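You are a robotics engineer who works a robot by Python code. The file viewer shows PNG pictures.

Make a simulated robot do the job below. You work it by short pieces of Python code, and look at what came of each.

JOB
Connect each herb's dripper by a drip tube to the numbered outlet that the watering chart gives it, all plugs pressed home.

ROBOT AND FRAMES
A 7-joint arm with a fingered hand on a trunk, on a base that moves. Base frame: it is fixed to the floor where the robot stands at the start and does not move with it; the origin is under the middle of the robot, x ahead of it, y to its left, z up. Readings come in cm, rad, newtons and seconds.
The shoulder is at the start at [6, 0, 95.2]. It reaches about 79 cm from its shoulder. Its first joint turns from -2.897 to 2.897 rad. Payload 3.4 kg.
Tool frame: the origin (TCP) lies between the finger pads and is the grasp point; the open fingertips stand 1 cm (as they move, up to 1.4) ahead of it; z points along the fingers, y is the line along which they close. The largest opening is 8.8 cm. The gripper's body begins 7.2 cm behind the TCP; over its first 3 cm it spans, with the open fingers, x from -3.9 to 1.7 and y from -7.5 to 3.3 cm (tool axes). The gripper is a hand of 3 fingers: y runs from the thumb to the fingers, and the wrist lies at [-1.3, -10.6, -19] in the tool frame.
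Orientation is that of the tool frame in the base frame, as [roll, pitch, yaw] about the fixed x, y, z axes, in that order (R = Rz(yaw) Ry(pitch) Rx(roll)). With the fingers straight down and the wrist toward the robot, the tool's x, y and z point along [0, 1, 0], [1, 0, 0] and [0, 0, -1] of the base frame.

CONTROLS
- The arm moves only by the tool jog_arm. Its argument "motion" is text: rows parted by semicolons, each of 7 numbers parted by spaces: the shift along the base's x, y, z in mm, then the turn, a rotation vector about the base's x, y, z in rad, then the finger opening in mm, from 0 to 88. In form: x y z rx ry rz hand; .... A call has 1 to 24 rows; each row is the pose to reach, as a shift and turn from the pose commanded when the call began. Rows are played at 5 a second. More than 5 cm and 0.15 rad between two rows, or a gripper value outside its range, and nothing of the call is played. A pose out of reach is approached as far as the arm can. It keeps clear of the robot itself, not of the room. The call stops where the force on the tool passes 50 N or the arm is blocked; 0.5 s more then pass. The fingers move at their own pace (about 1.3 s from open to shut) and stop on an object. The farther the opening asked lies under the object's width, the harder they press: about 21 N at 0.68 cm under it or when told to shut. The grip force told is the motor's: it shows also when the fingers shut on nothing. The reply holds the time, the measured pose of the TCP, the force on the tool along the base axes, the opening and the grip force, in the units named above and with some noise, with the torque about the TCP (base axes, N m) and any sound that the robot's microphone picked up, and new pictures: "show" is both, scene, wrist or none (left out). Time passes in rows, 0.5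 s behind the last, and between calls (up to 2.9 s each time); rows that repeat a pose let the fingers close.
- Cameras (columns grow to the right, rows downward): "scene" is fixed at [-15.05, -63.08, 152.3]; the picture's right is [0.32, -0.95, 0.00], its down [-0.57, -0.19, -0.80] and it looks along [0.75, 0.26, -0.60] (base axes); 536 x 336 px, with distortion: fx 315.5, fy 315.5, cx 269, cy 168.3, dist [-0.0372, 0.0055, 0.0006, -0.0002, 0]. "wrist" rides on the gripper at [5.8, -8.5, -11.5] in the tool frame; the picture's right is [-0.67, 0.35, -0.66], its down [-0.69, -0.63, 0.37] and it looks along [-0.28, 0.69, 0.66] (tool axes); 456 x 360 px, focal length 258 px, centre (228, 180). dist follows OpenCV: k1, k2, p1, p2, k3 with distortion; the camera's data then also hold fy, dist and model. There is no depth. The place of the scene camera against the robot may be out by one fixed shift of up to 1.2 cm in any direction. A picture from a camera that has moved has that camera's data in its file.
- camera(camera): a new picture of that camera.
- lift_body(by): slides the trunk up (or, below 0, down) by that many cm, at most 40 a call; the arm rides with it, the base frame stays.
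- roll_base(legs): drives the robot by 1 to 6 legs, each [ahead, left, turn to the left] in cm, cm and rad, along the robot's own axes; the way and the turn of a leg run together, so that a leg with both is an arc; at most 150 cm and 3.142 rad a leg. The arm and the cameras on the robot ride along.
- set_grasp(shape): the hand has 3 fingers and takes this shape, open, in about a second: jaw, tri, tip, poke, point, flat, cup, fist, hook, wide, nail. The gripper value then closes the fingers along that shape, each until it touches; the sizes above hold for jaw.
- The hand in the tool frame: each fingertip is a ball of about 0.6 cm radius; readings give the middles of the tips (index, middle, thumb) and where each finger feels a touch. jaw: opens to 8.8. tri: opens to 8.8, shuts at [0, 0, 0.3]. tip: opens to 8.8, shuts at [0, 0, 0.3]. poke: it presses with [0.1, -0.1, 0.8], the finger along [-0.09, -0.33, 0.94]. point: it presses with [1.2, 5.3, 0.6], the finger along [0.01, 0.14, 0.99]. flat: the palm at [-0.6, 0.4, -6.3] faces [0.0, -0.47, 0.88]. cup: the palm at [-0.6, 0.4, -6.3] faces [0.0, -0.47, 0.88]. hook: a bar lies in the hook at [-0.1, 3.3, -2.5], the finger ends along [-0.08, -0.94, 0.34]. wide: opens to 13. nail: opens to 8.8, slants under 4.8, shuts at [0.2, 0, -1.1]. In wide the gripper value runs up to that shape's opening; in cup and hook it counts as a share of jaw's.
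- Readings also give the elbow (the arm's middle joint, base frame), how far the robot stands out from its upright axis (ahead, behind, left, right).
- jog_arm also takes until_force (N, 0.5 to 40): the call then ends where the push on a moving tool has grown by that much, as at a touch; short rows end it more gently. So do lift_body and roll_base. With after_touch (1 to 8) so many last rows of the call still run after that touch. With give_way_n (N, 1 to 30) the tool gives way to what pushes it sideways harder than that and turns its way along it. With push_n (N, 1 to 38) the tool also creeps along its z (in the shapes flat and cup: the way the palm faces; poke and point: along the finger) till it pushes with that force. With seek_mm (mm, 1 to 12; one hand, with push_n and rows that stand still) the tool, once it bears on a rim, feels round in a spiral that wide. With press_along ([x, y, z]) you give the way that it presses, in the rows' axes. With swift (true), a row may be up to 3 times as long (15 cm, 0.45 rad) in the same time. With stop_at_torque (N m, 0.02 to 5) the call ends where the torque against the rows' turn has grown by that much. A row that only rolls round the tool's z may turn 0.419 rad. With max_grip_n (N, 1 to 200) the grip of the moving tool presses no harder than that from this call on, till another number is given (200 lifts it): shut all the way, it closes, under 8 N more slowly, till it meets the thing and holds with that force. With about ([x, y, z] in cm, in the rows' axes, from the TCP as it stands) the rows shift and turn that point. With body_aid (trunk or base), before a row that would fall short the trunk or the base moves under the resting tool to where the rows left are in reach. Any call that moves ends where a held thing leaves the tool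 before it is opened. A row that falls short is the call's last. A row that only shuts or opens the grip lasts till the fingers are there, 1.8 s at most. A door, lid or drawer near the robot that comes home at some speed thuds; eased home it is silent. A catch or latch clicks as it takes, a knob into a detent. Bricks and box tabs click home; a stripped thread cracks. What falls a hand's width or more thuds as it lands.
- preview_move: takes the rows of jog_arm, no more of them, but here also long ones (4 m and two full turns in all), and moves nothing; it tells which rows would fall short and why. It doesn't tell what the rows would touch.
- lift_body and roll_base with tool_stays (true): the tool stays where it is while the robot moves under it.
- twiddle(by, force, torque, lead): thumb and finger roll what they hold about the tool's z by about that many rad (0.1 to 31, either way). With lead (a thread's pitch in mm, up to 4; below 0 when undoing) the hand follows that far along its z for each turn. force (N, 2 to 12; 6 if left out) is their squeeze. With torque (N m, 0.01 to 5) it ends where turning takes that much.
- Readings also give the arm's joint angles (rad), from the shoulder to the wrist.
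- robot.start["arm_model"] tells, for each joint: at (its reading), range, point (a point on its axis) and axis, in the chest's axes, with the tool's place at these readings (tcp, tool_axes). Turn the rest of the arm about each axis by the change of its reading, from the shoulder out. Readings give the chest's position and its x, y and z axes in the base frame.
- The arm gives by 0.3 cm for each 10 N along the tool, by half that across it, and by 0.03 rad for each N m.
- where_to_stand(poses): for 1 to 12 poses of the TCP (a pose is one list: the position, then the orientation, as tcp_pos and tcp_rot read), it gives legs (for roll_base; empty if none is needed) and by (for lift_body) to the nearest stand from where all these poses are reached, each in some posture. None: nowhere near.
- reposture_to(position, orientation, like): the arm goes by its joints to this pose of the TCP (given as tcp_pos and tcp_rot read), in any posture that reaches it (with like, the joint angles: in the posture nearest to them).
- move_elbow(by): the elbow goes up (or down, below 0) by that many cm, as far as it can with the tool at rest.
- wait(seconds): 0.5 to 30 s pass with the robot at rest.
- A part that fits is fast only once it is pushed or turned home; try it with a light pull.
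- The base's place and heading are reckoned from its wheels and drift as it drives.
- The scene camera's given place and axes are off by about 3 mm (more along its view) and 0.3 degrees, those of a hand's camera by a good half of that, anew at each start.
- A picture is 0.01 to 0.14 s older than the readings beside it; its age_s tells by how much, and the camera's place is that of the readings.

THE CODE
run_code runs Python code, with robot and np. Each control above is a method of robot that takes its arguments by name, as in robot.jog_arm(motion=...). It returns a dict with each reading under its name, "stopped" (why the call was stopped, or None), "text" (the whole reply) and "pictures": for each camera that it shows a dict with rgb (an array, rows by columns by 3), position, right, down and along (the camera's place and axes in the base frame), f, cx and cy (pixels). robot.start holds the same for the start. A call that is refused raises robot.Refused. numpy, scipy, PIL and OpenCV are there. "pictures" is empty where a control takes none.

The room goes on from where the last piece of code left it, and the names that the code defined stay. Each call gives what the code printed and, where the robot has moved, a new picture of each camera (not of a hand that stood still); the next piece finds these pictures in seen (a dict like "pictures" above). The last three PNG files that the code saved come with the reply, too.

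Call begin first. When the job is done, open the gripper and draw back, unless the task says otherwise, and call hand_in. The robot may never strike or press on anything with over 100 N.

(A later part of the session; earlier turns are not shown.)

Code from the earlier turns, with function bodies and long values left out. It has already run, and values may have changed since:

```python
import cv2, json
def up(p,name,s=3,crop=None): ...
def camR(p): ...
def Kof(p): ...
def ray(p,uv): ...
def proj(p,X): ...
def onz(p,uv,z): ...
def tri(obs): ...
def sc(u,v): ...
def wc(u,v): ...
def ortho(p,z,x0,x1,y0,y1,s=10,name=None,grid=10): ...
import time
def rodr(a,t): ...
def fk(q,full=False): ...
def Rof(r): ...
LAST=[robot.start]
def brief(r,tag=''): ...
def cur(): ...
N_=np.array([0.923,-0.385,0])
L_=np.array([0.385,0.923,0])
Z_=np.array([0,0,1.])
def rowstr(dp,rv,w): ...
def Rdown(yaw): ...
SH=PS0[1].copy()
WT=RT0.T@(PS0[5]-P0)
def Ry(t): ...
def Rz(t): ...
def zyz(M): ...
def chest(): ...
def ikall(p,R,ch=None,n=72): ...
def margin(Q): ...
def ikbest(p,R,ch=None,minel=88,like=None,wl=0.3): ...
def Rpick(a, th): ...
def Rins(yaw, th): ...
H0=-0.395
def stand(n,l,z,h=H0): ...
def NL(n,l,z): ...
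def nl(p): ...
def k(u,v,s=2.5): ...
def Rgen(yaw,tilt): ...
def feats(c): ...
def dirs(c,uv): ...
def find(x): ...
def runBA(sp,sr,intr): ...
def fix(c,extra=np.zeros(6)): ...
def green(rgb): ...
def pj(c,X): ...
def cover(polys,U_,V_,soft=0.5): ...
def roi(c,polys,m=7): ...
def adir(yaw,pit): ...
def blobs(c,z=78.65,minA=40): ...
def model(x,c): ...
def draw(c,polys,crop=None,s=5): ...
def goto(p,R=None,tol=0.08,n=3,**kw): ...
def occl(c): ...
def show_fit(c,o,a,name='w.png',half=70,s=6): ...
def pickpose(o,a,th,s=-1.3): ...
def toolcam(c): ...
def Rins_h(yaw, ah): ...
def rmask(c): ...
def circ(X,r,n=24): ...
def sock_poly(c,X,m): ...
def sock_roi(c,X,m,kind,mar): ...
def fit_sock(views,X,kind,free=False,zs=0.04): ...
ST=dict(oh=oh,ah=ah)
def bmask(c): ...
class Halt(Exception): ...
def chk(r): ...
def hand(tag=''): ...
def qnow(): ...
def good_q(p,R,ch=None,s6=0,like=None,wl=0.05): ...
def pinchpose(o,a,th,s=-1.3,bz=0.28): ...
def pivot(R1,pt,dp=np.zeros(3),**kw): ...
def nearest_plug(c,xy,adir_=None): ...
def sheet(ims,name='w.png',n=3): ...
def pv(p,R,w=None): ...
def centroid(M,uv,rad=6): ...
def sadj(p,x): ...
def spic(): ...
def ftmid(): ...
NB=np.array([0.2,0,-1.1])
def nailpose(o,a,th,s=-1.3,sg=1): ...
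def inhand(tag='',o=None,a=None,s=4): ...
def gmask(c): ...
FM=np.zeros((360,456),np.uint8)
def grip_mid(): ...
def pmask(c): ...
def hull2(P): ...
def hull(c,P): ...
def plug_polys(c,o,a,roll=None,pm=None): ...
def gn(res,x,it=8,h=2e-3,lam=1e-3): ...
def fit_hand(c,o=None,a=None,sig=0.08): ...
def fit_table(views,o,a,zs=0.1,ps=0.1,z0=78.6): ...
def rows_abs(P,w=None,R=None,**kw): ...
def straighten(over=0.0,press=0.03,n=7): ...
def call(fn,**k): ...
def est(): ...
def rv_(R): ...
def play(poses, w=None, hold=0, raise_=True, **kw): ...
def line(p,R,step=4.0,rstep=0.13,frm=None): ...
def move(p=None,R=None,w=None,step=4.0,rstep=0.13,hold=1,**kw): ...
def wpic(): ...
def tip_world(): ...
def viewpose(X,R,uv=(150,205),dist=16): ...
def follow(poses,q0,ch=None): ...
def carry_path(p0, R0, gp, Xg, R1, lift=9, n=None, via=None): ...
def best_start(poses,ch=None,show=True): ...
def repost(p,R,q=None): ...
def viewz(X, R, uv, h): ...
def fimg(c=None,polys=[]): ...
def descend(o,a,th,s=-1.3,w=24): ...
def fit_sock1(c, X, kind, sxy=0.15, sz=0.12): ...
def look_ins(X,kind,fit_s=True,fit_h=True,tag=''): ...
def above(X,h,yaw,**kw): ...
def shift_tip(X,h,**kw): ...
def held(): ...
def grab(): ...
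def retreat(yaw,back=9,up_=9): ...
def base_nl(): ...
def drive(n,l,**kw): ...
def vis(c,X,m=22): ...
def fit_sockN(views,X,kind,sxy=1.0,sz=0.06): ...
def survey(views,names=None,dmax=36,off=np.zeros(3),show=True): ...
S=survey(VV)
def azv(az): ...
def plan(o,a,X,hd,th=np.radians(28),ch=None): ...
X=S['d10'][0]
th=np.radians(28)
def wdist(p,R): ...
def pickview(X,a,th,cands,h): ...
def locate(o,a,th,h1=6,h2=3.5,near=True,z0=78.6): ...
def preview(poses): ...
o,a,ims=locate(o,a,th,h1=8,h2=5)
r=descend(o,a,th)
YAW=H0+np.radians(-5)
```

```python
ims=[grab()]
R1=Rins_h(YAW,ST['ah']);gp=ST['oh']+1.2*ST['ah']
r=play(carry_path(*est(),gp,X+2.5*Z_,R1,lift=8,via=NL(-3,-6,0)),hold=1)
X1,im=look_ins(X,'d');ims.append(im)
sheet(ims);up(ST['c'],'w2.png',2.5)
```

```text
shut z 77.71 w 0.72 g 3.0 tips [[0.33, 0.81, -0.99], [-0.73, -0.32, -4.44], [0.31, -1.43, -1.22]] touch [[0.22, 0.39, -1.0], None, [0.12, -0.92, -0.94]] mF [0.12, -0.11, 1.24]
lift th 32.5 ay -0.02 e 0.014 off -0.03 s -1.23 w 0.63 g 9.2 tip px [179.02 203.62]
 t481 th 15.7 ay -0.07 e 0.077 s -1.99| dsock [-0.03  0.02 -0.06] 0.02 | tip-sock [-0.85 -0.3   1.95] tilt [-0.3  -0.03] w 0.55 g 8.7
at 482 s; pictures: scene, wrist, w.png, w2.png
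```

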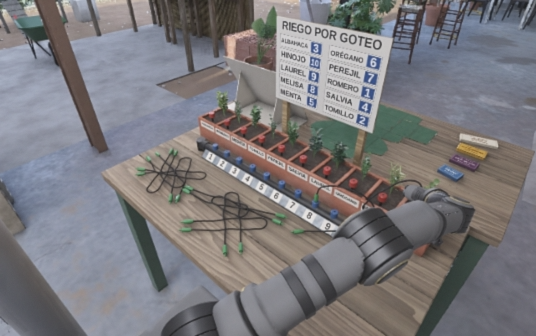

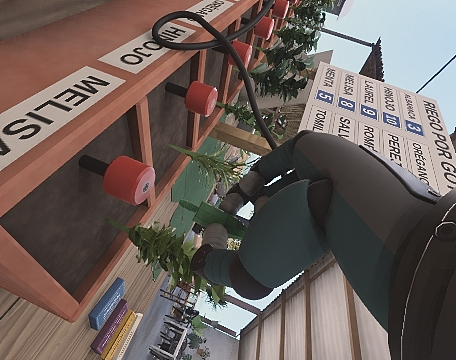

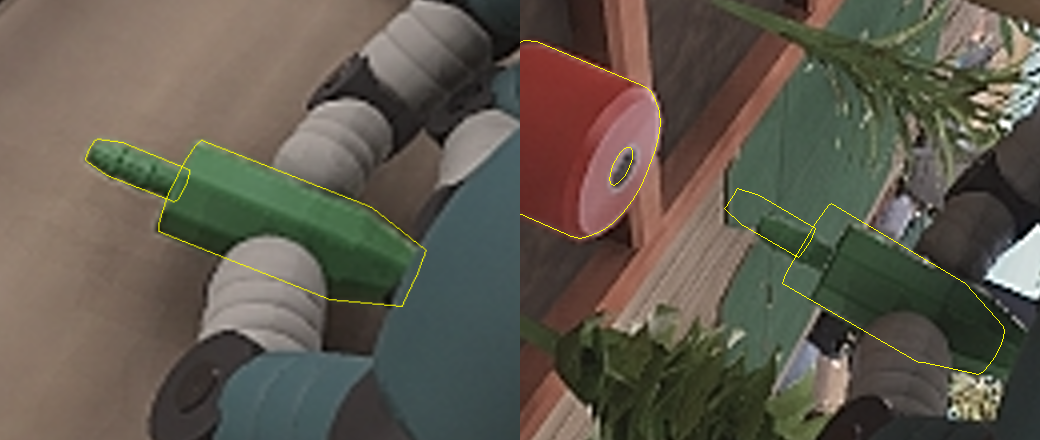

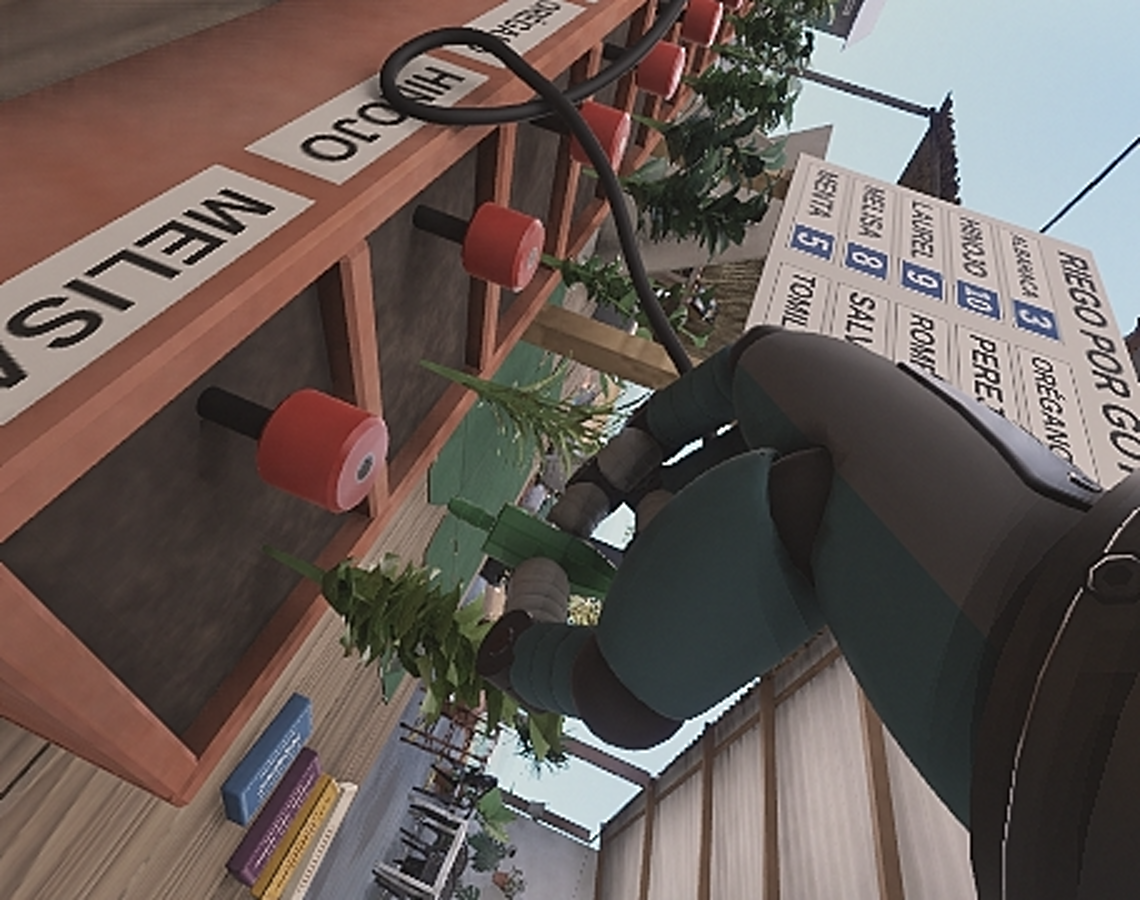

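```python
from scipy.ndimage import map_coordinates
def samp(F,P): 
    P=np.asarray(P,np.float32);sh=P.shape[:-1];P=P.reshape(1,-1,2)
    return cv2.remap(F,P[...,0],P[...,1],cv2.INTER_LINEAR,borderMode=cv2.BORDER_REPLICATE).reshape(sh+((F.shape[2],) if F.ndim==3 else ()))
def sdist(P,U_,V_):
    e=np.roll(P,-1,0)-P;ln=np.linalg.norm(e,axis=1);ok=ln>1e-6;P=P[ok];e=e[ok]/ln[ok,None];nn=np.c_[e[:,1],-e[:,0]]
    if ((P.mean(0)-P)*nn).sum()>0: nn=-nn
    return ((U_[...,None]-P[:,0])*nn[:,0]+(V_[...,None]-P[:,1])*nn[:,1]).max(-1)
def outline(polys,mask,step=1.5):
    PP=[];NN=[];ID=[]
    for j,P in enumerate(polys):
        Q=np.vstack([P,P[:1]]);d=np.r_[0,np.cumsum(np.linalg.norm(np.diff(Q,axis=0),axis=1))];s=np.arange(0,d[-1],step if j==0 else step*0.6)
        pt=np.c_[np.interp(s,d,Q[:,0]),np.interp(s,d,Q[:,1])];i=np.clip(np.searchsorted(d,s,'right')-1,0,len(P)-1);e=(Q[i+1]-Q[i]);e/=np.linalg.norm(e,axis=1)[:,None]+1e-9
        nn=np.c_[e[:,1],-e[:,0]]
        if ((P.mean(0)-pt)*nn).sum()>0: nn=-nn
        ok=(sdist(polys[1-j],pt[:,0],pt[:,1])>1.0)&(mask[np.clip(pt[:,1].astype(int),0,359),np.clip(pt[:,0].astype(int),0,455)]==0)
        PP.append(pt[ok]);NN.append(nn[ok]);ID.append(np.full(ok.sum(),j))
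    return np.vstack(PP),np.vstack(NN),np.concatenate(ID)
def fit_hand(c,s0=None,th0=None,ss=0.08,mask=None,span=(-40,25)):
    t=toolcam(c);mid,ln=grip_mid();s0=ST.get('s',1.35) if s0 is None else s0
    th0=np.arctan2(ST['ah'][2],ST['ah'][0]) if th0 is None else th0
    F=np.sqrt(c['rgb'].astype(np.float32)+8)*16;g,yel=pmask(c);g=(g*(1-0.7*yel)).astype(np.float32);mask=FM if mask is None else mask
    ad=lambda x:np.array([np.cos(x[3])*np.cos(x[4]),np.sin(x[4]),np.sin(x[3])*np.cos(x[4])])
    md=lambda x:plug_polys(t,x[:3],ad(x))
    def escore(pin,pout):
        d=np.linalg.norm(samp(F,pin)-samp(F,pout),axis=-1);return d,samp(g,pin),samp(g,pout)
    best=[]
    for thd in th0+np.radians(np.arange(span[0],span[1],3)):
        for dv in (-0.12,0,0.12):
            for ds in ((0,) if ss<0.2 else (-0.45,-0.3,-0.15,0,0.15,0.3,0.45)):
                x=np.r_[0,0,0,thd,0];x[:3]=mid+(s0+ds)*ad(x)+[0,dv,0];pt,nn,_=outline(md(x),mask,2.5)
                d,gi,go=escore(pt-1.7*nn,pt+1.7*nn);best.append(((np.tanh(d/25)*(gi-0.3)*(1-0.4*go)).sum(),x))
    best.sort(key=lambda b:-b[0]);x=best[0][1]
    for rng in (3.0,2.0,1.5):
        pt,nn,idx=outline(md(x),mask);ts=np.arange(-rng,rng+.01,0.25);Pc=pt[:,None]+ts[None,:,None]*nn[:,None]
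        d=np.linalg.norm(samp(F,Pc-0.7*nn[:,None])-samp(F,Pc+0.7*nn[:,None]),axis=-1);gi=samp(g,Pc-1.5*nn[:,None]);go=samp(g,Pc+1.5*nn[:,None])
        sc_=d*gi*(1-0.5*go)*np.exp(-ts**2/(2*(rng*1.2)**2));j=sc_.argmax(1);ii=np.arange(len(pt));E=Pc[ii,j];w=np.tanh(sc_[ii,j]/15)
        def res(x):
            P=md(x);e=np.where(idx==0,sdist(P[0],E[:,0],E[:,1]),sdist(P[1],E[:,0],E[:,1]));e=w*e/np.sqrt(1+(e/0.9)**2)
            aa=ad(x);d=mid-x[:3];s=d@aa;d=d-s*aa
            return np.r_[e,d/0.08*1.2,(aa@ln)/0.05*1.2,(s+s0)/ss*1.2]
        x,cst=gn(res,x,it=4)
    e=res(x)[:-5];q=(w*(np.abs(e)<0.6*w+1e-6)).mean()
    return x[:3],ad(x),1-q
ST['s']=1.23;ST['ah']=np.array([.84,0,.54])
t0=time.time();c=ST['c'];oh,ah,e=fit_hand(c);print(time.time()-t0,oh,ah,e,np.degrees(np.arctan2(ah[2],ah[0])))
show_fit(toolcam(c),oh,ah,'w.png',50,8);
```

```text
0.06934070587158203 [ 1.42 -0.33 -0.42] [ 0.9  -0.    0.43] 0.3370778674948953 25.613840091303786
at 482 s; pictures: w.png
```

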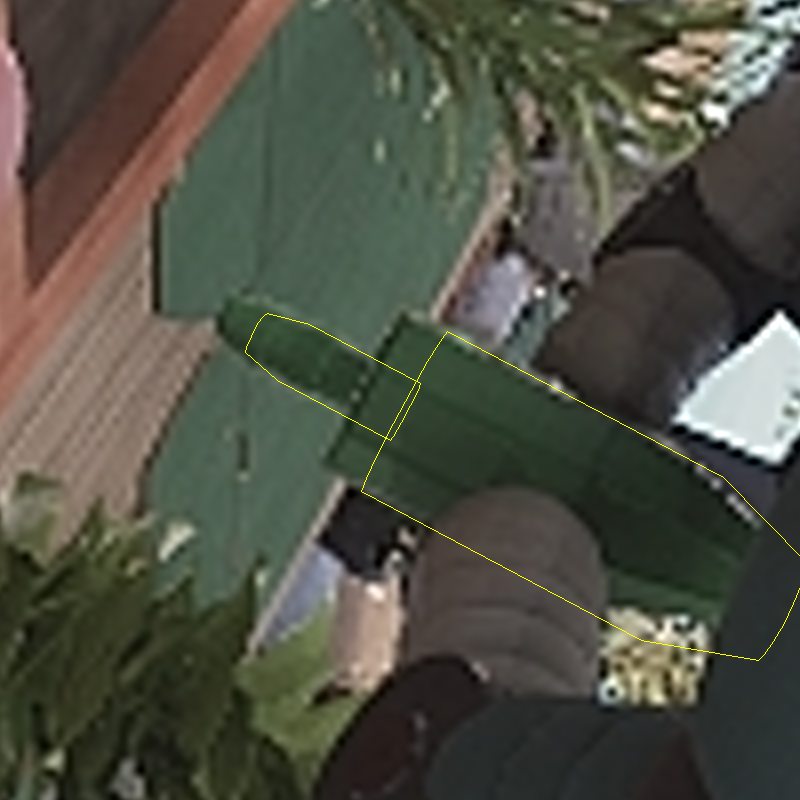

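```python
_fh=fit_hand
def fit_hand(c,o=None,a=None,**kw):
    kw.setdefault('ss',0.25);oh,ah,e=_fh(c,**kw);ST['s']=float(np.clip(-(grip_mid()[0]-oh)@ah,0.9,1.9));return oh,ah,e
ims=[]
X1,im=look_ins(X,'d');ims.append(im)
r=above(X1,0.6,YAW,step=1.5);X1,im=look_ins(X,'d');ims.append(im)
sheet(ims)
```

```text
t481 th 33.2 ay 0.00 e 0.107 s -1.51| dsock [-0.03  0.03 -0.06] 0.02 | tip-sock [ 0.22 -0.09  2.27] tilt [0.01 0.01] w 0.55 g 8.7
 t486 th 34.5 ay 0.01 e 0.218 s -1.62| dsock [0.01 0.12 0.  ] 0.04 | tip-sock [-0.01 -0.07  0.55] tilt [0.02 0.  ] w 0.65 g 9.3
at 487 s; pictures: scene, wrist, w.png
```

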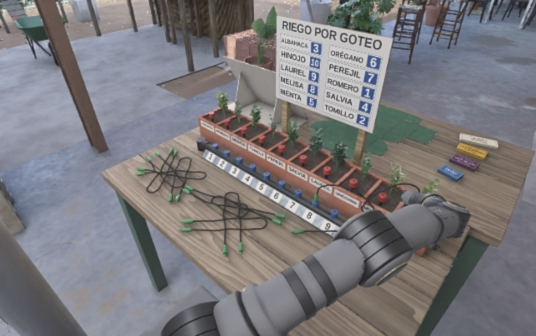

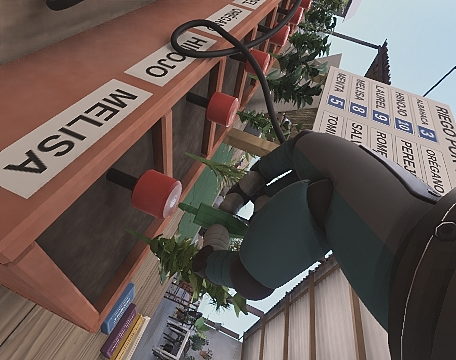

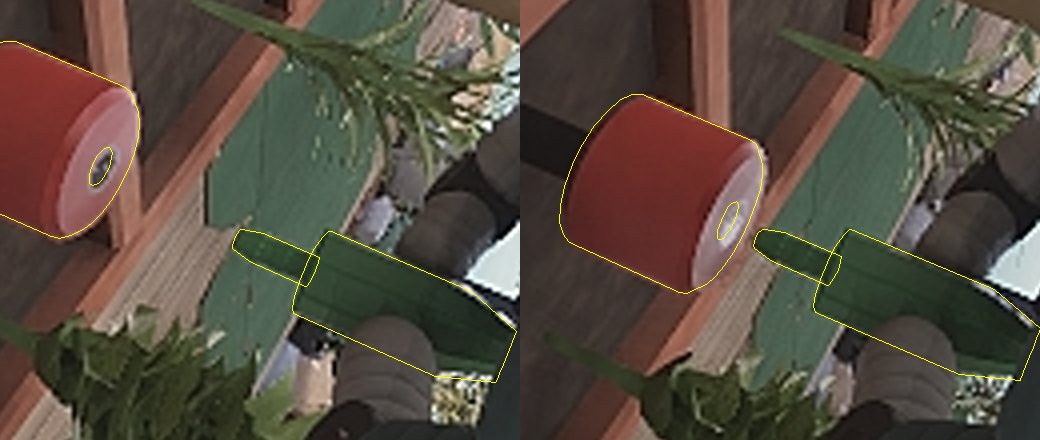

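```python
def heard(r):
    return [l for l in r['text'].split('\n') if l.startswith('heard')]
def crop(c=None): return draw(c or wpic(),[],(120,145,250,255),4)
def touch_down(X1,f=4):
    t,aw=tip_world();d=X1-t;p,R=est();n=int((-d[2]+1.0)/0.12)
    P=[(p+[d[0],d[1],0],R)]*2+[(p+[d[0],d[1],-0.12*(i+1)],R) for i in range(min(n,22))]
    r=play(P,until_force=f,raise_=False);dep=X1[2]-tip_world()[0][2]
    print('touch: depth %.2f'%dep,'F',r['wrist_force'],'g',r['grip_force'],(r['stopped'] or '')[:50],heard(r));return dep
def seek(X1,mm=4):
    z0=cur()[0].copy();r=move(hold=8,push_n=10,seek_mm=mm,press_along=[0,0,-1],raise_=False);dep=X1[2]-tip_world()[0][2]
    print('seek: depth %.2f'%dep,nl(cur()[0]-z0),'F',r.get('mean force'),(r['stopped'] or '')[:90],heard(r));return dep,r
def press(X1,f=15,n=10):
    z0=cur()[0].copy();r=move(hold=n,push_n=f,press_along=[0,0,-1],raise_=False);dep=X1[2]-tip_world()[0][2]
    print('press: depth %.2f'%dep,nl(cur()[0]-z0),'F',r.get('mean force'),'g',r['grip_force'],(r['stopped'] or '')[:90],heard(r));return dep,r
def insert(X1,ims):
    dep=touch_down(X1);ims.append(crop())
    if not held(): raise Halt('lost')
    snap=False
    if dep<0.5:
        dep,r=seek(X1);ims.append(crop());snap=bool(heard(r))
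        if dep<0.5 or not held(): return False
    dep,r=press(X1);snap|=bool(heard(r))
    dep,r=press(X1,n=5);snap|=bool(heard(r));ims.append(crop())
    return snap
ims=[]
try: ok=insert(X1,ims);print(ok)
finally: sheet(ims)
```

```text
touch: depth 0.40 F [0.5, -0.1, 0.9] g 16.2 stopped in row 13: the force on the tool changed b []
seek: depth 0.86 [-0.06 -0.07 -0.49] F [0.22, -1.5, 5.15]  []
press: depth 0.85 [0.1  0.04 0.02] F [0.27, -1.62, 13.22] g 20.2  []
press: depth 0.82 [0.04 0.02 0.03] F [1.73, -1.78, 15.0] g 20.1  []
False
at 514 s; pictures: scene, wrist, w.png
```

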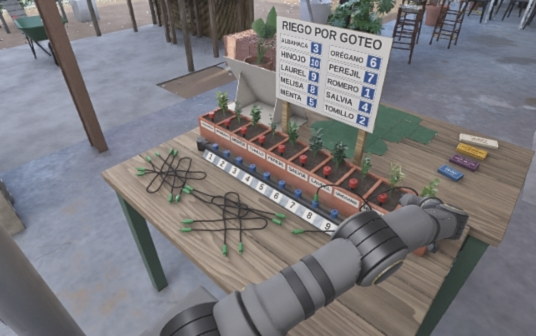

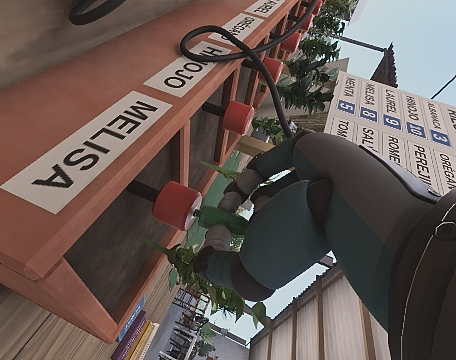

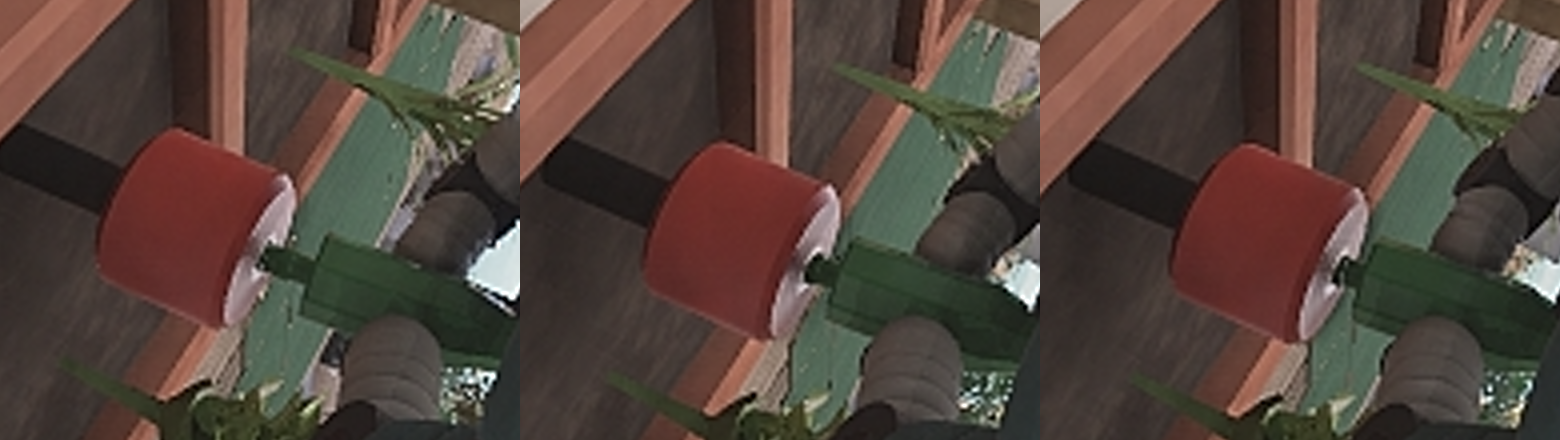

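```python
ims=[]
print(LAST[0]['moment'])
F=np.array(LAST[0]['mean force']);d=F*[1,1,0];d=d/np.linalg.norm(d)*0.12
r=move(est()[0]+d,hold=3);print(r['mean force'],heard(r))
dep,r=press(X1,18,10);ims.append(draw(wpic(),[],(140,165,250,255),7));print(r['moment'])
sheet(ims)
```

```text
[0.07, 0.16, 0.06]
[1.27, -0.64, 14.96] []
press: depth 1.49 [ 0.08 -0.11 -0.52] F [0.14, -2.01, 15.28] g 20.5  ['heard: snap']
[0.13, 0.15, 0.01]
at 517 s; pictures: scene, wrist, w.png
```

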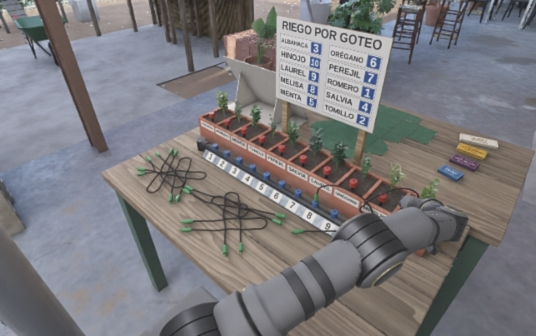

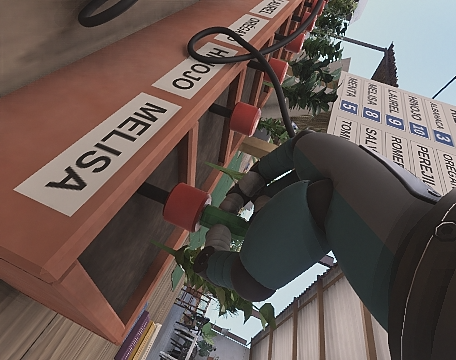

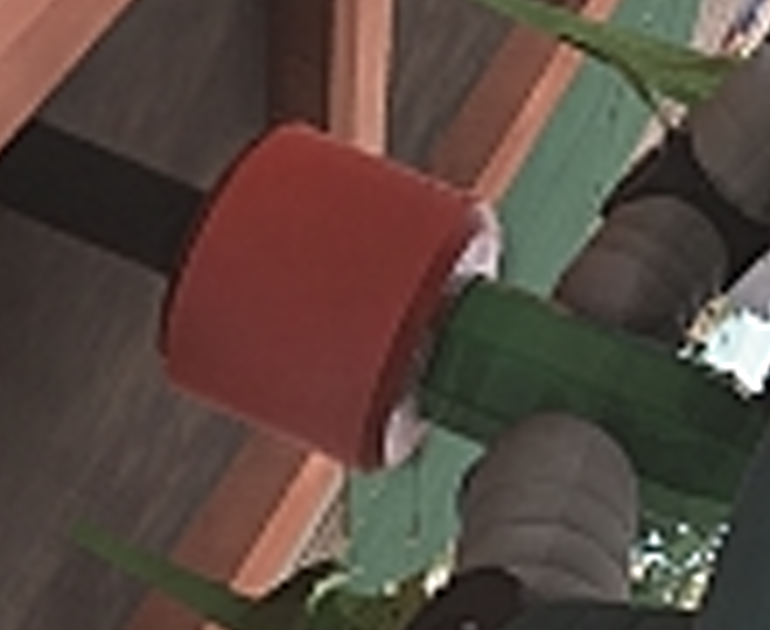

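```python
DONE={'o8':'B','d10':'B'}
def release(yaw,ims,**kw):
    r=move(est()[0]+[0,0,0.25],w=26,hold=4,raise_=False);ims.append(crop());hand('open')
    retreat(yaw,**kw)
ims=[];release(YAW,ims)
r=move(NL(64,-44,103),Rgen(35,-5));print(r['joint angles'])
c=wpic();up(c,'w2.png',2.5);sheet(ims)
for b in blobs(c): print(nl(b['c']),nl(b['a']),b['A'])
```

```text
open z 90.81 w 2.74 g 0.0 tips [[0.11, 1.88, -1.14], [-0.79, -0.39, -3.91], [0.12, -1.96, -1.11]] touch [None, [-0.98, -0.17, -2.14], None] mF [-2.24, 1.29, 2.55]
[0.093, 0.176, -0.021, 1.906, -2.484, -0.604, 1.93]
[ 65.06 -19.72  78.65] [ 0.17 -0.99 -0.  ] 288
[ 67.76 -18.91  78.65] [ 0.35 -0.94 -0.  ] 269
[ 66.02 -27.16  78.65] [-0.74  0.67  0.  ] 283
at 524 s; pictures: scene, wrist, w2.png, w.png
```

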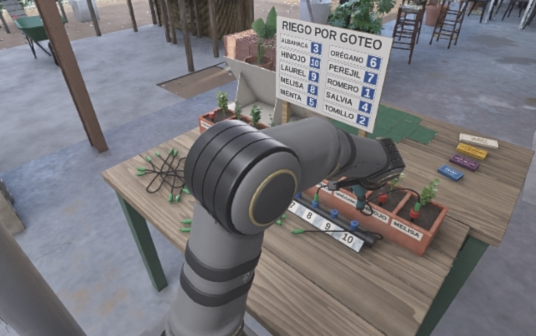

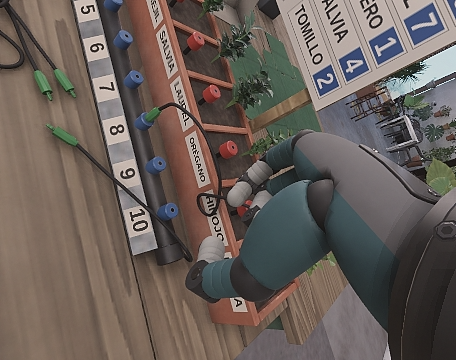

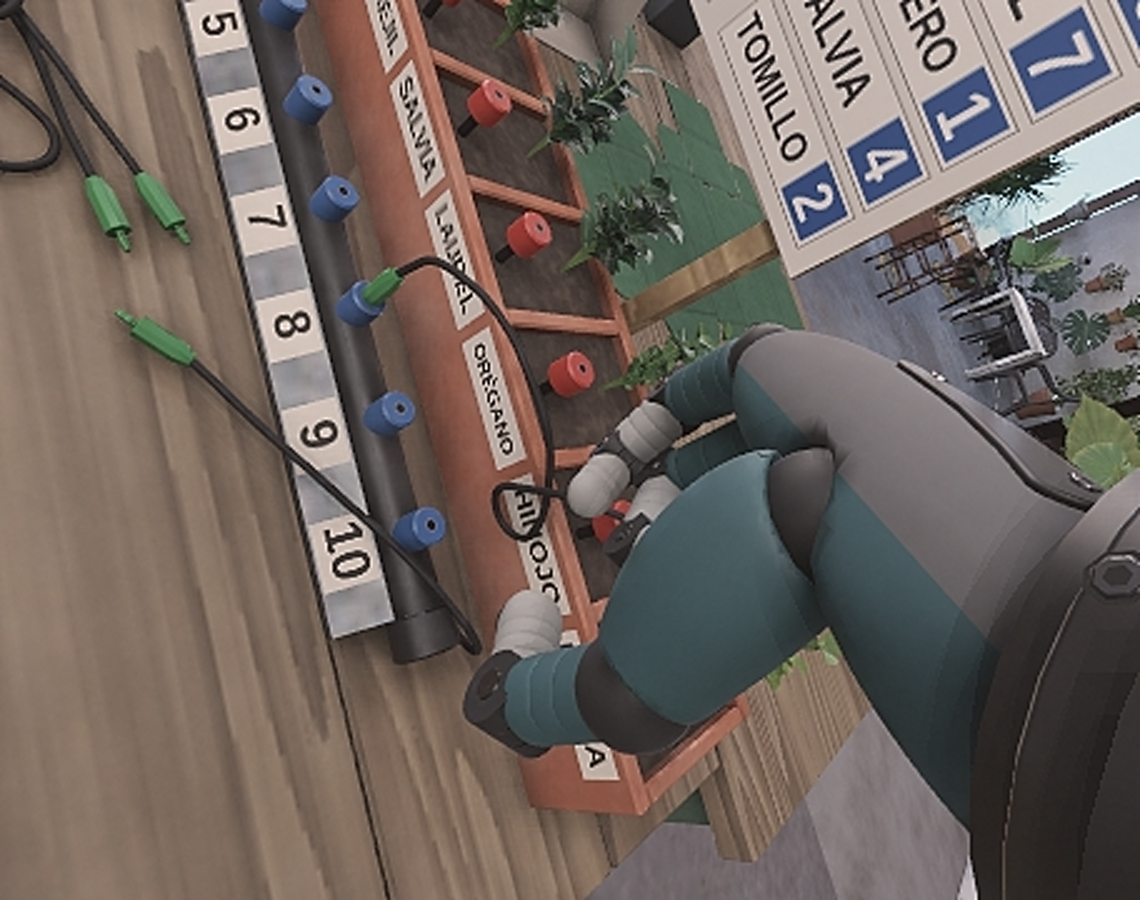

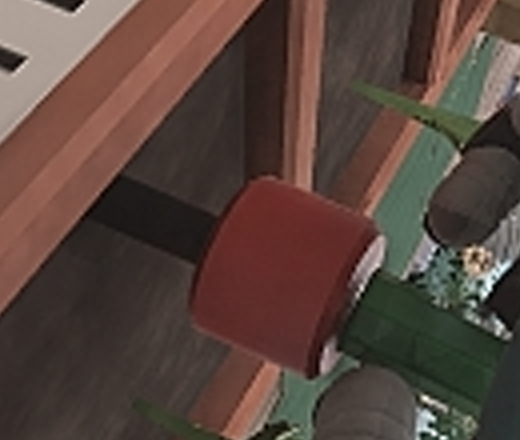

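```python
o=NL(66.0,-27.2,78.6)+1.2*azv(138);a=azv(138);X=S['d9'][0]
print(plan(o,a,X,-5))
r=move(nailpose(o,a,th)[0]+[0,0,19]-4*N_,Rpick(a,th));print(r['joint angles'])
o,a,ims=locate(o,a,th,h1=8,h2=6)
r=descend(o,a,th);ims.append(fimg());sheet(ims);print(r['joint angles'])
```

```text
(np.float64(0.43449840068639395), array([-0.36,  1.12, -0.41,  1.35, -1.67, -1.07,  1.65]), (np.float64(0.82), np.float64(0.4), array([-0.07,  1.12, -0.34,  1.22, -1.03, -0.89, -0.38])))
[0.054, 0.586, 0.18, 1.655, -2.243, -0.899, 1.976]
plug [ 65.03 -26.29  78.39] az 137 pitch -0.04 e 0.022
down: tips z 78.59 touch None F [0.2, -0.5, -0.1] True
[0.051, 1.183, 0.194, 1.299, -2.164, -0.738, 1.735]
at 532 s; pictures: scene, wrist, w.png
```

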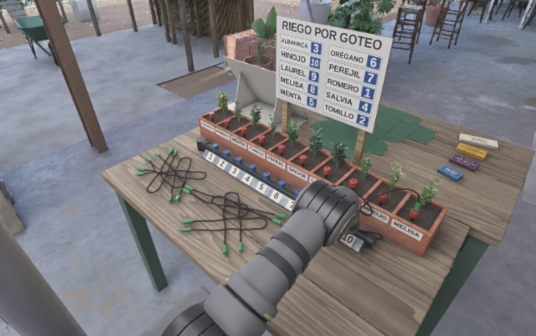

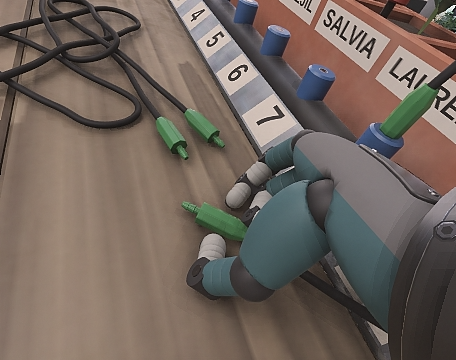

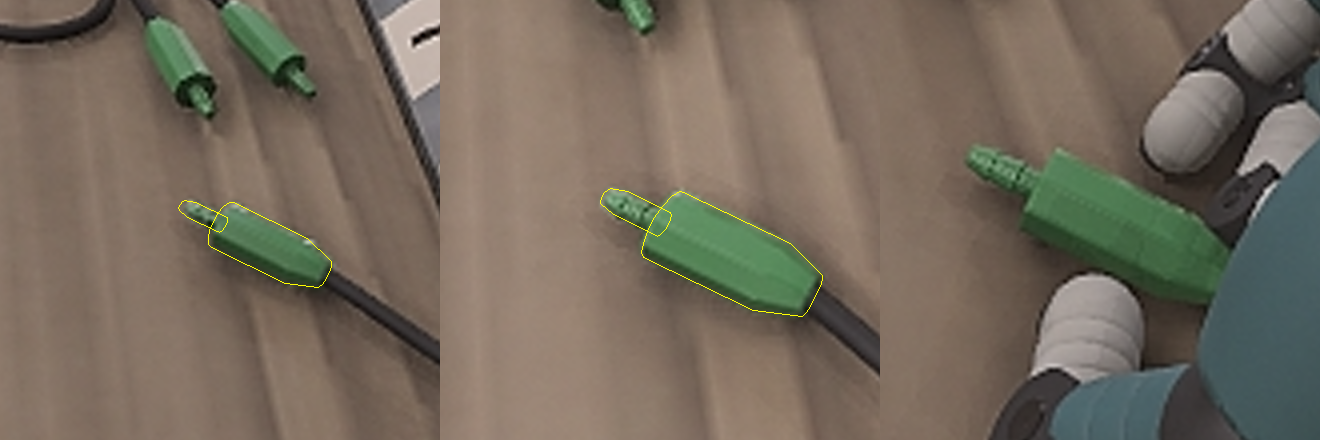

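```python
def grab():
    r=move(w=0,hold=6,max_grip_n=5,push_n=2,press_along=[0,0,-1]);hand('shut')
    if not held(): raise Halt('no hold')
    r=move(est()[0]+[0,0,1.2],step=0.6,hold=0,max_grip_n=20)
    ST['s']=1.35;ST['ah']=np.array([np.cos(0.6),0,np.sin(0.6)])
    im=inhand('lift')
    if not held(): raise Halt('no hold')
    return cv2.resize(im,(520,440))
def via(pts,step=3.0,rstep=0.12):
    out=[];f=est()
    for p,R in pts:
        out+=line(p,R,step,rstep,frm=f);f=out[-1]
    return out
ims=[grab()]
R2=Rpick(azv(190),th)
P=via([(NL(63,-28,85),est()[1]),(NL(58,-48,90),Rpick(azv(165),th)),(NL(52,-60,97),R2)])
print(preview(P))
r=play(P,hold=3);hand('pulled');brief(r)
up(spic(),'s.png',4,(220,140,480,320));up(wpic(),'w2.png',2)
```

```text
shut z 77.70 w 0.74 g 4.8 tips [[0.22, 0.81, -1.05], [-0.65, -0.18, -4.69], [0.23, -1.19, -1.17]] touch [[0.22, 0.38, -1.04], None, [0.11, -0.88, -0.9]] mF [-0.2, -0.17, 2.27]
lift th 27.9 ay 0.01 e 0.181 off -0.09 s -1.32 w 0.63 g 8.6 tip px [181.78 202.12]
every row is in reach
pulled z 97.12 w 0.64 g 8.6 tips [[0.29, 0.72, -1.1], [-0.69, -0.15, -5.01], [0.35, -1.23, -1.22]] touch [[0.37, 0.39, -1.03], None, [0.28, -0.8, -1.19]] mF [-0.64, -0.31, 0.23]
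 t=540 tcp [24.65, -75.5, 97.12] rot [-3.136, -0.488, 2.921] F [0.7, -0.3, -0.8] w 0.64 g 8.6
at 540 s; pictures: scene, wrist, s.png, w2.png
```

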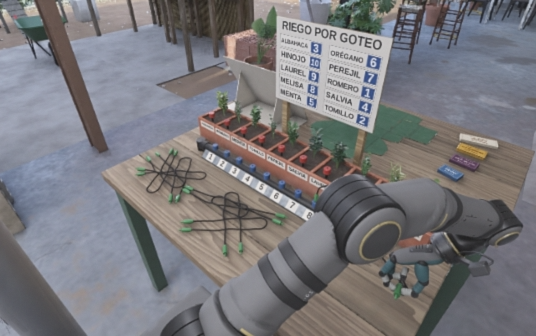

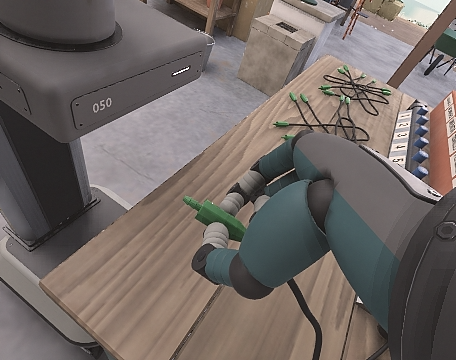

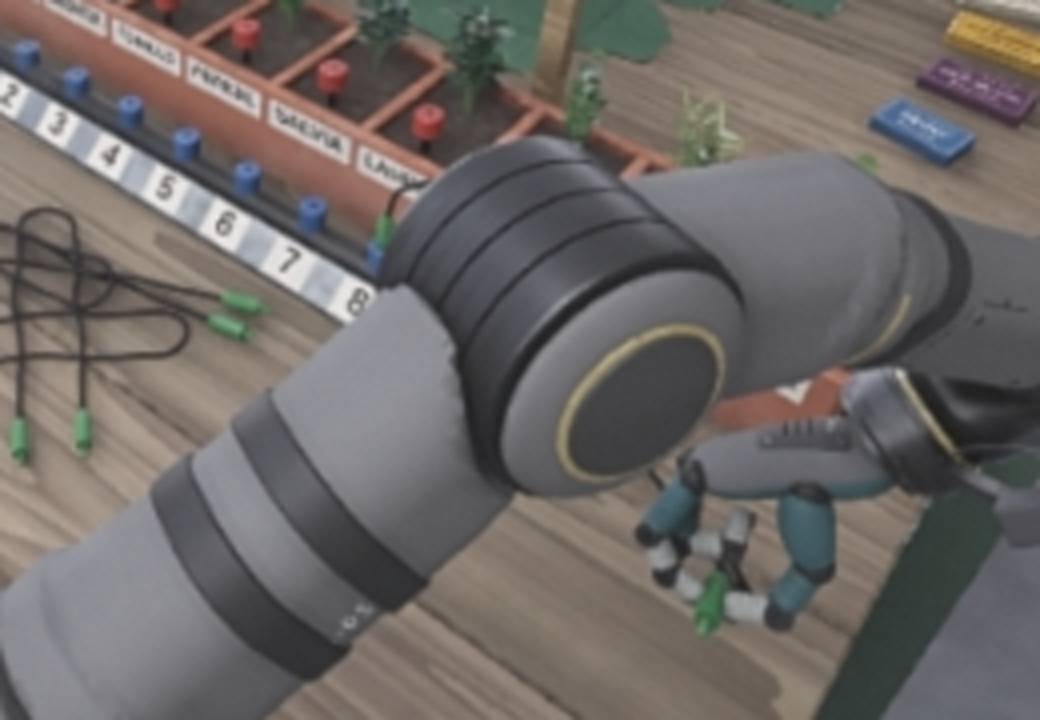

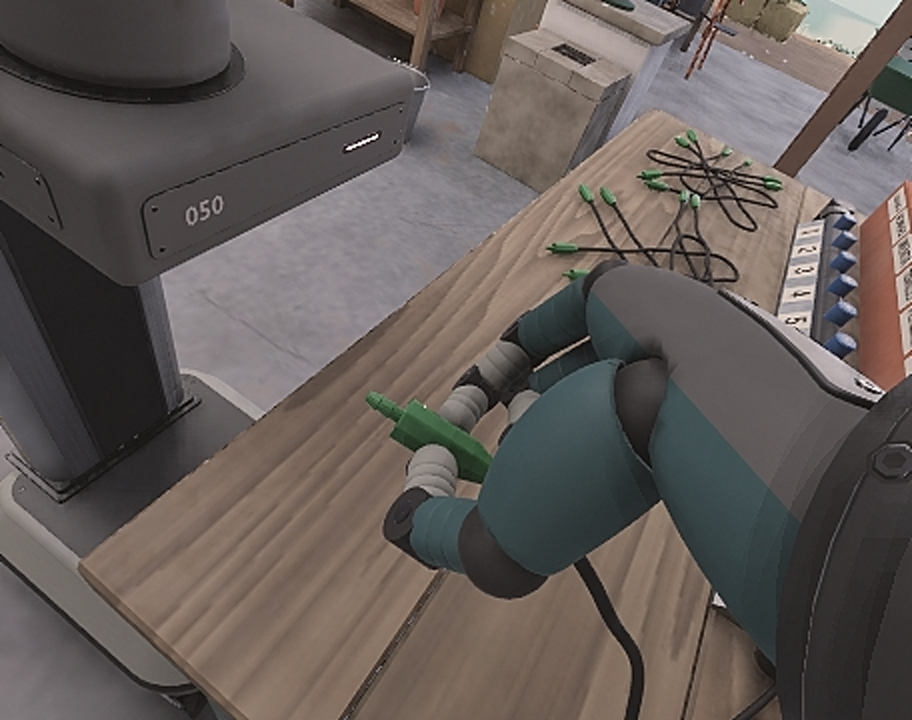

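```python
P=via([(NL(47,-62,119),R2)],step=1.5);print(preview(P))
r=play(P,until_force=5,raise_=False);hand('pulled');brief(r)
R3=Rins(H0+np.radians(10),np.radians(70))
P=via([(NL(54,-58,124),R3)]);print(preview(P))
r=play(P,hold=3);hand();
up(spic(),'s.png',4,(220,120,480,320));up(wpic(),'w2.png',2.5)
```

```text
would fall short: row 7, 8, 9, 10, 11, 12, 13, 14, 15, 16 (row 7: joint 5, 6 at its end (1 is at the shoulder); short by 0.8 cm and 0.0 rad; no clear posture reaches the last pose from here; it does with the base 0.0 cm ahead and -20.0 to the left; it does with the tool turned by [-0.105, -0.506, 0.0] rad about the base axes; with body_aid the robot looks for a place from which the rows are in reach)
Traceback (most recent call last):
  File "code80", line 3, in <module>
    r=play(P,until_force=5,raise_=False);hand('pulled');brief(r)
  File "code57", line 28, in play
    if bad: raise Halt([l for l in r['text'].split('\n') if 'out of reach' in l])
            ^^^^^^^^^^^^^^^^^^^^^^^^^^^^^^^^^^^^^^^^^^^^^^^^^^^^^^^^^^^^^^^^^^^^^
Halt: ['out of reach, approached as far as the arm can: row 7 (row 7: joint 5, 6 at its end (1 is at the shoulder); short by 0.8 cm and 0.0 rad)']
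at 545 s; pictures: scene, wrist
```

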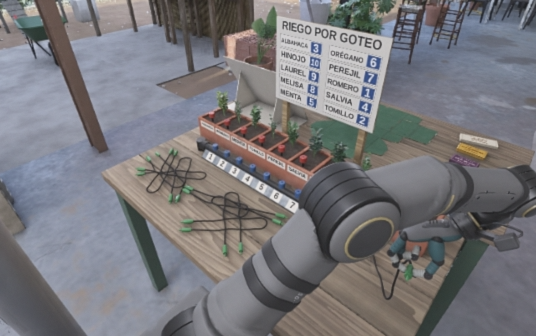

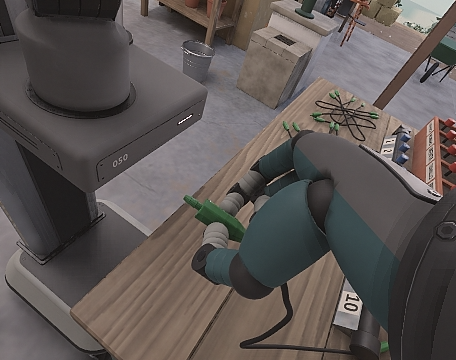

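```python
def splay(P,**kw):
    t=preview(P)
    if 'every row' not in t: raise Halt(t)
    return play(P,**kw)
R3=Rins(H0+np.radians(10),np.radians(75))
P=via([(NL(50,-59,112),R3),(NL(49,-58,122),R3)],step=2)
r=splay(P,hold=3);hand();print(r['joint angles'])
up(spic(),'s.png',4,(220,120,480,320));up(wpic(),'w2.png',2.5)
```

```text
Traceback (most recent call last):
  File "code81", line 8, in <module>
    r=splay(P,hold=3);hand();print(r['joint angles'])
  File "code81", line 5, in splay
    return play(P,**kw)
  File "code57", line 29, in play
    if r['stopped'] and raise_: raise Halt(r['stopped'])
                                ^^^^^^^^^^^^^^^^^^^^^^^^
Halt: stopped in row 13: the held thing left the tool; the commanded pose is now the measured one
at 548 s; pictures: scene, wrist
```

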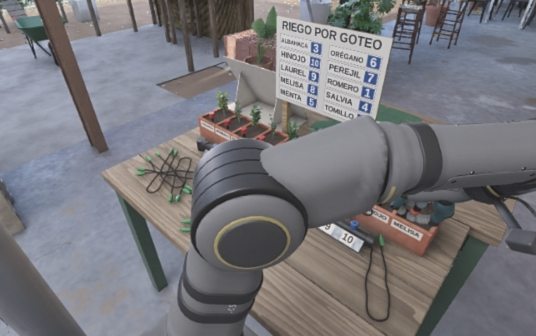

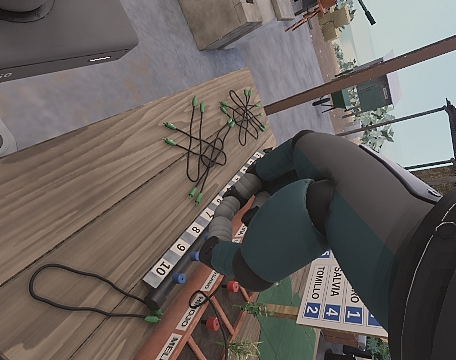

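```python
print(LAST[0]['text'][-400:])
r=move(w=24,hold=3)
r=splay(via([(NL(66,-56,104),Rgen(30,-15))]));c1=wpic()
r=splay(via([(NL(77,-62,96),Rgen(75,-5))]));c2=wpic();print(r['joint angles'])
up(c1,'w1.png',2.5);up(c2,'w2.png',2.5)
```

```text
allow a turn about the tool's z of: [2.094, -0.524]
trunk travel left (down, up): [-56.3, 2.7]
robot x, y, heading: [-5.86, -47.48, -0.391]
stands out: [40.7, 27.6, 27.7, 30.1]
chest position: [-6.07, -47.06, 108.93]
chest axes: [[0.9252, -0.3795, 0.0003], [0.3795, 0.9252, -0.0001], [-0.0002, 0.0002, 1.0]]
stopped in row 13: the held thing left the tool; the commanded pose is now the measured one
Traceback (most recent call last):
  File "code82", line 5, in <module>
    r=splay(via([(NL(77,-62,96),Rgen(75,-5))]));c2=wpic();print(r['joint angles'])
  File "code81", line 4, in splay
    if 'every row' not in t: raise Halt(t)
                             ^^^^^^^^^^^^^
Halt: would fall short: row 6, 7 (row 6: the arm is stretched; short by 0.4 cm and 0.017 rad; no clear posture reaches the last pose from here; it does with the base 10.0 cm ahead and 0.0 to the left; it does with the tool turned by [-0.314, -0.419, 0.0] rad about the base axes; with body_aid the robot looks for a place from which the rows are in reach)
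at 553 s; pictures: scene, wrist
```

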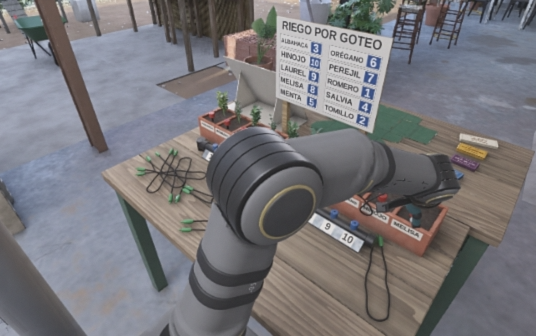

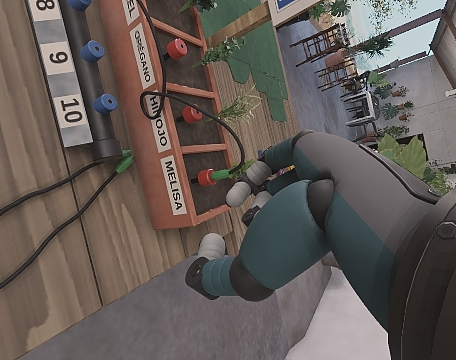

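```python
r=splay(via([(NL(73,-56,93),Rgen(65,0))]));c2=wpic();print(r['joint angles'],nl(c2['position']))
up(c1,'w1.png',6,(40,90,180,230));up(c2,'w2.png',2.5)
```

```text
[0.408, 1.066, 0.061, 0.834, -2.519, -1.267, 1.431] [ 64.16 -61.23 104.72]
at 555 s; pictures: scene, wrist, w1.png, w2.png
```

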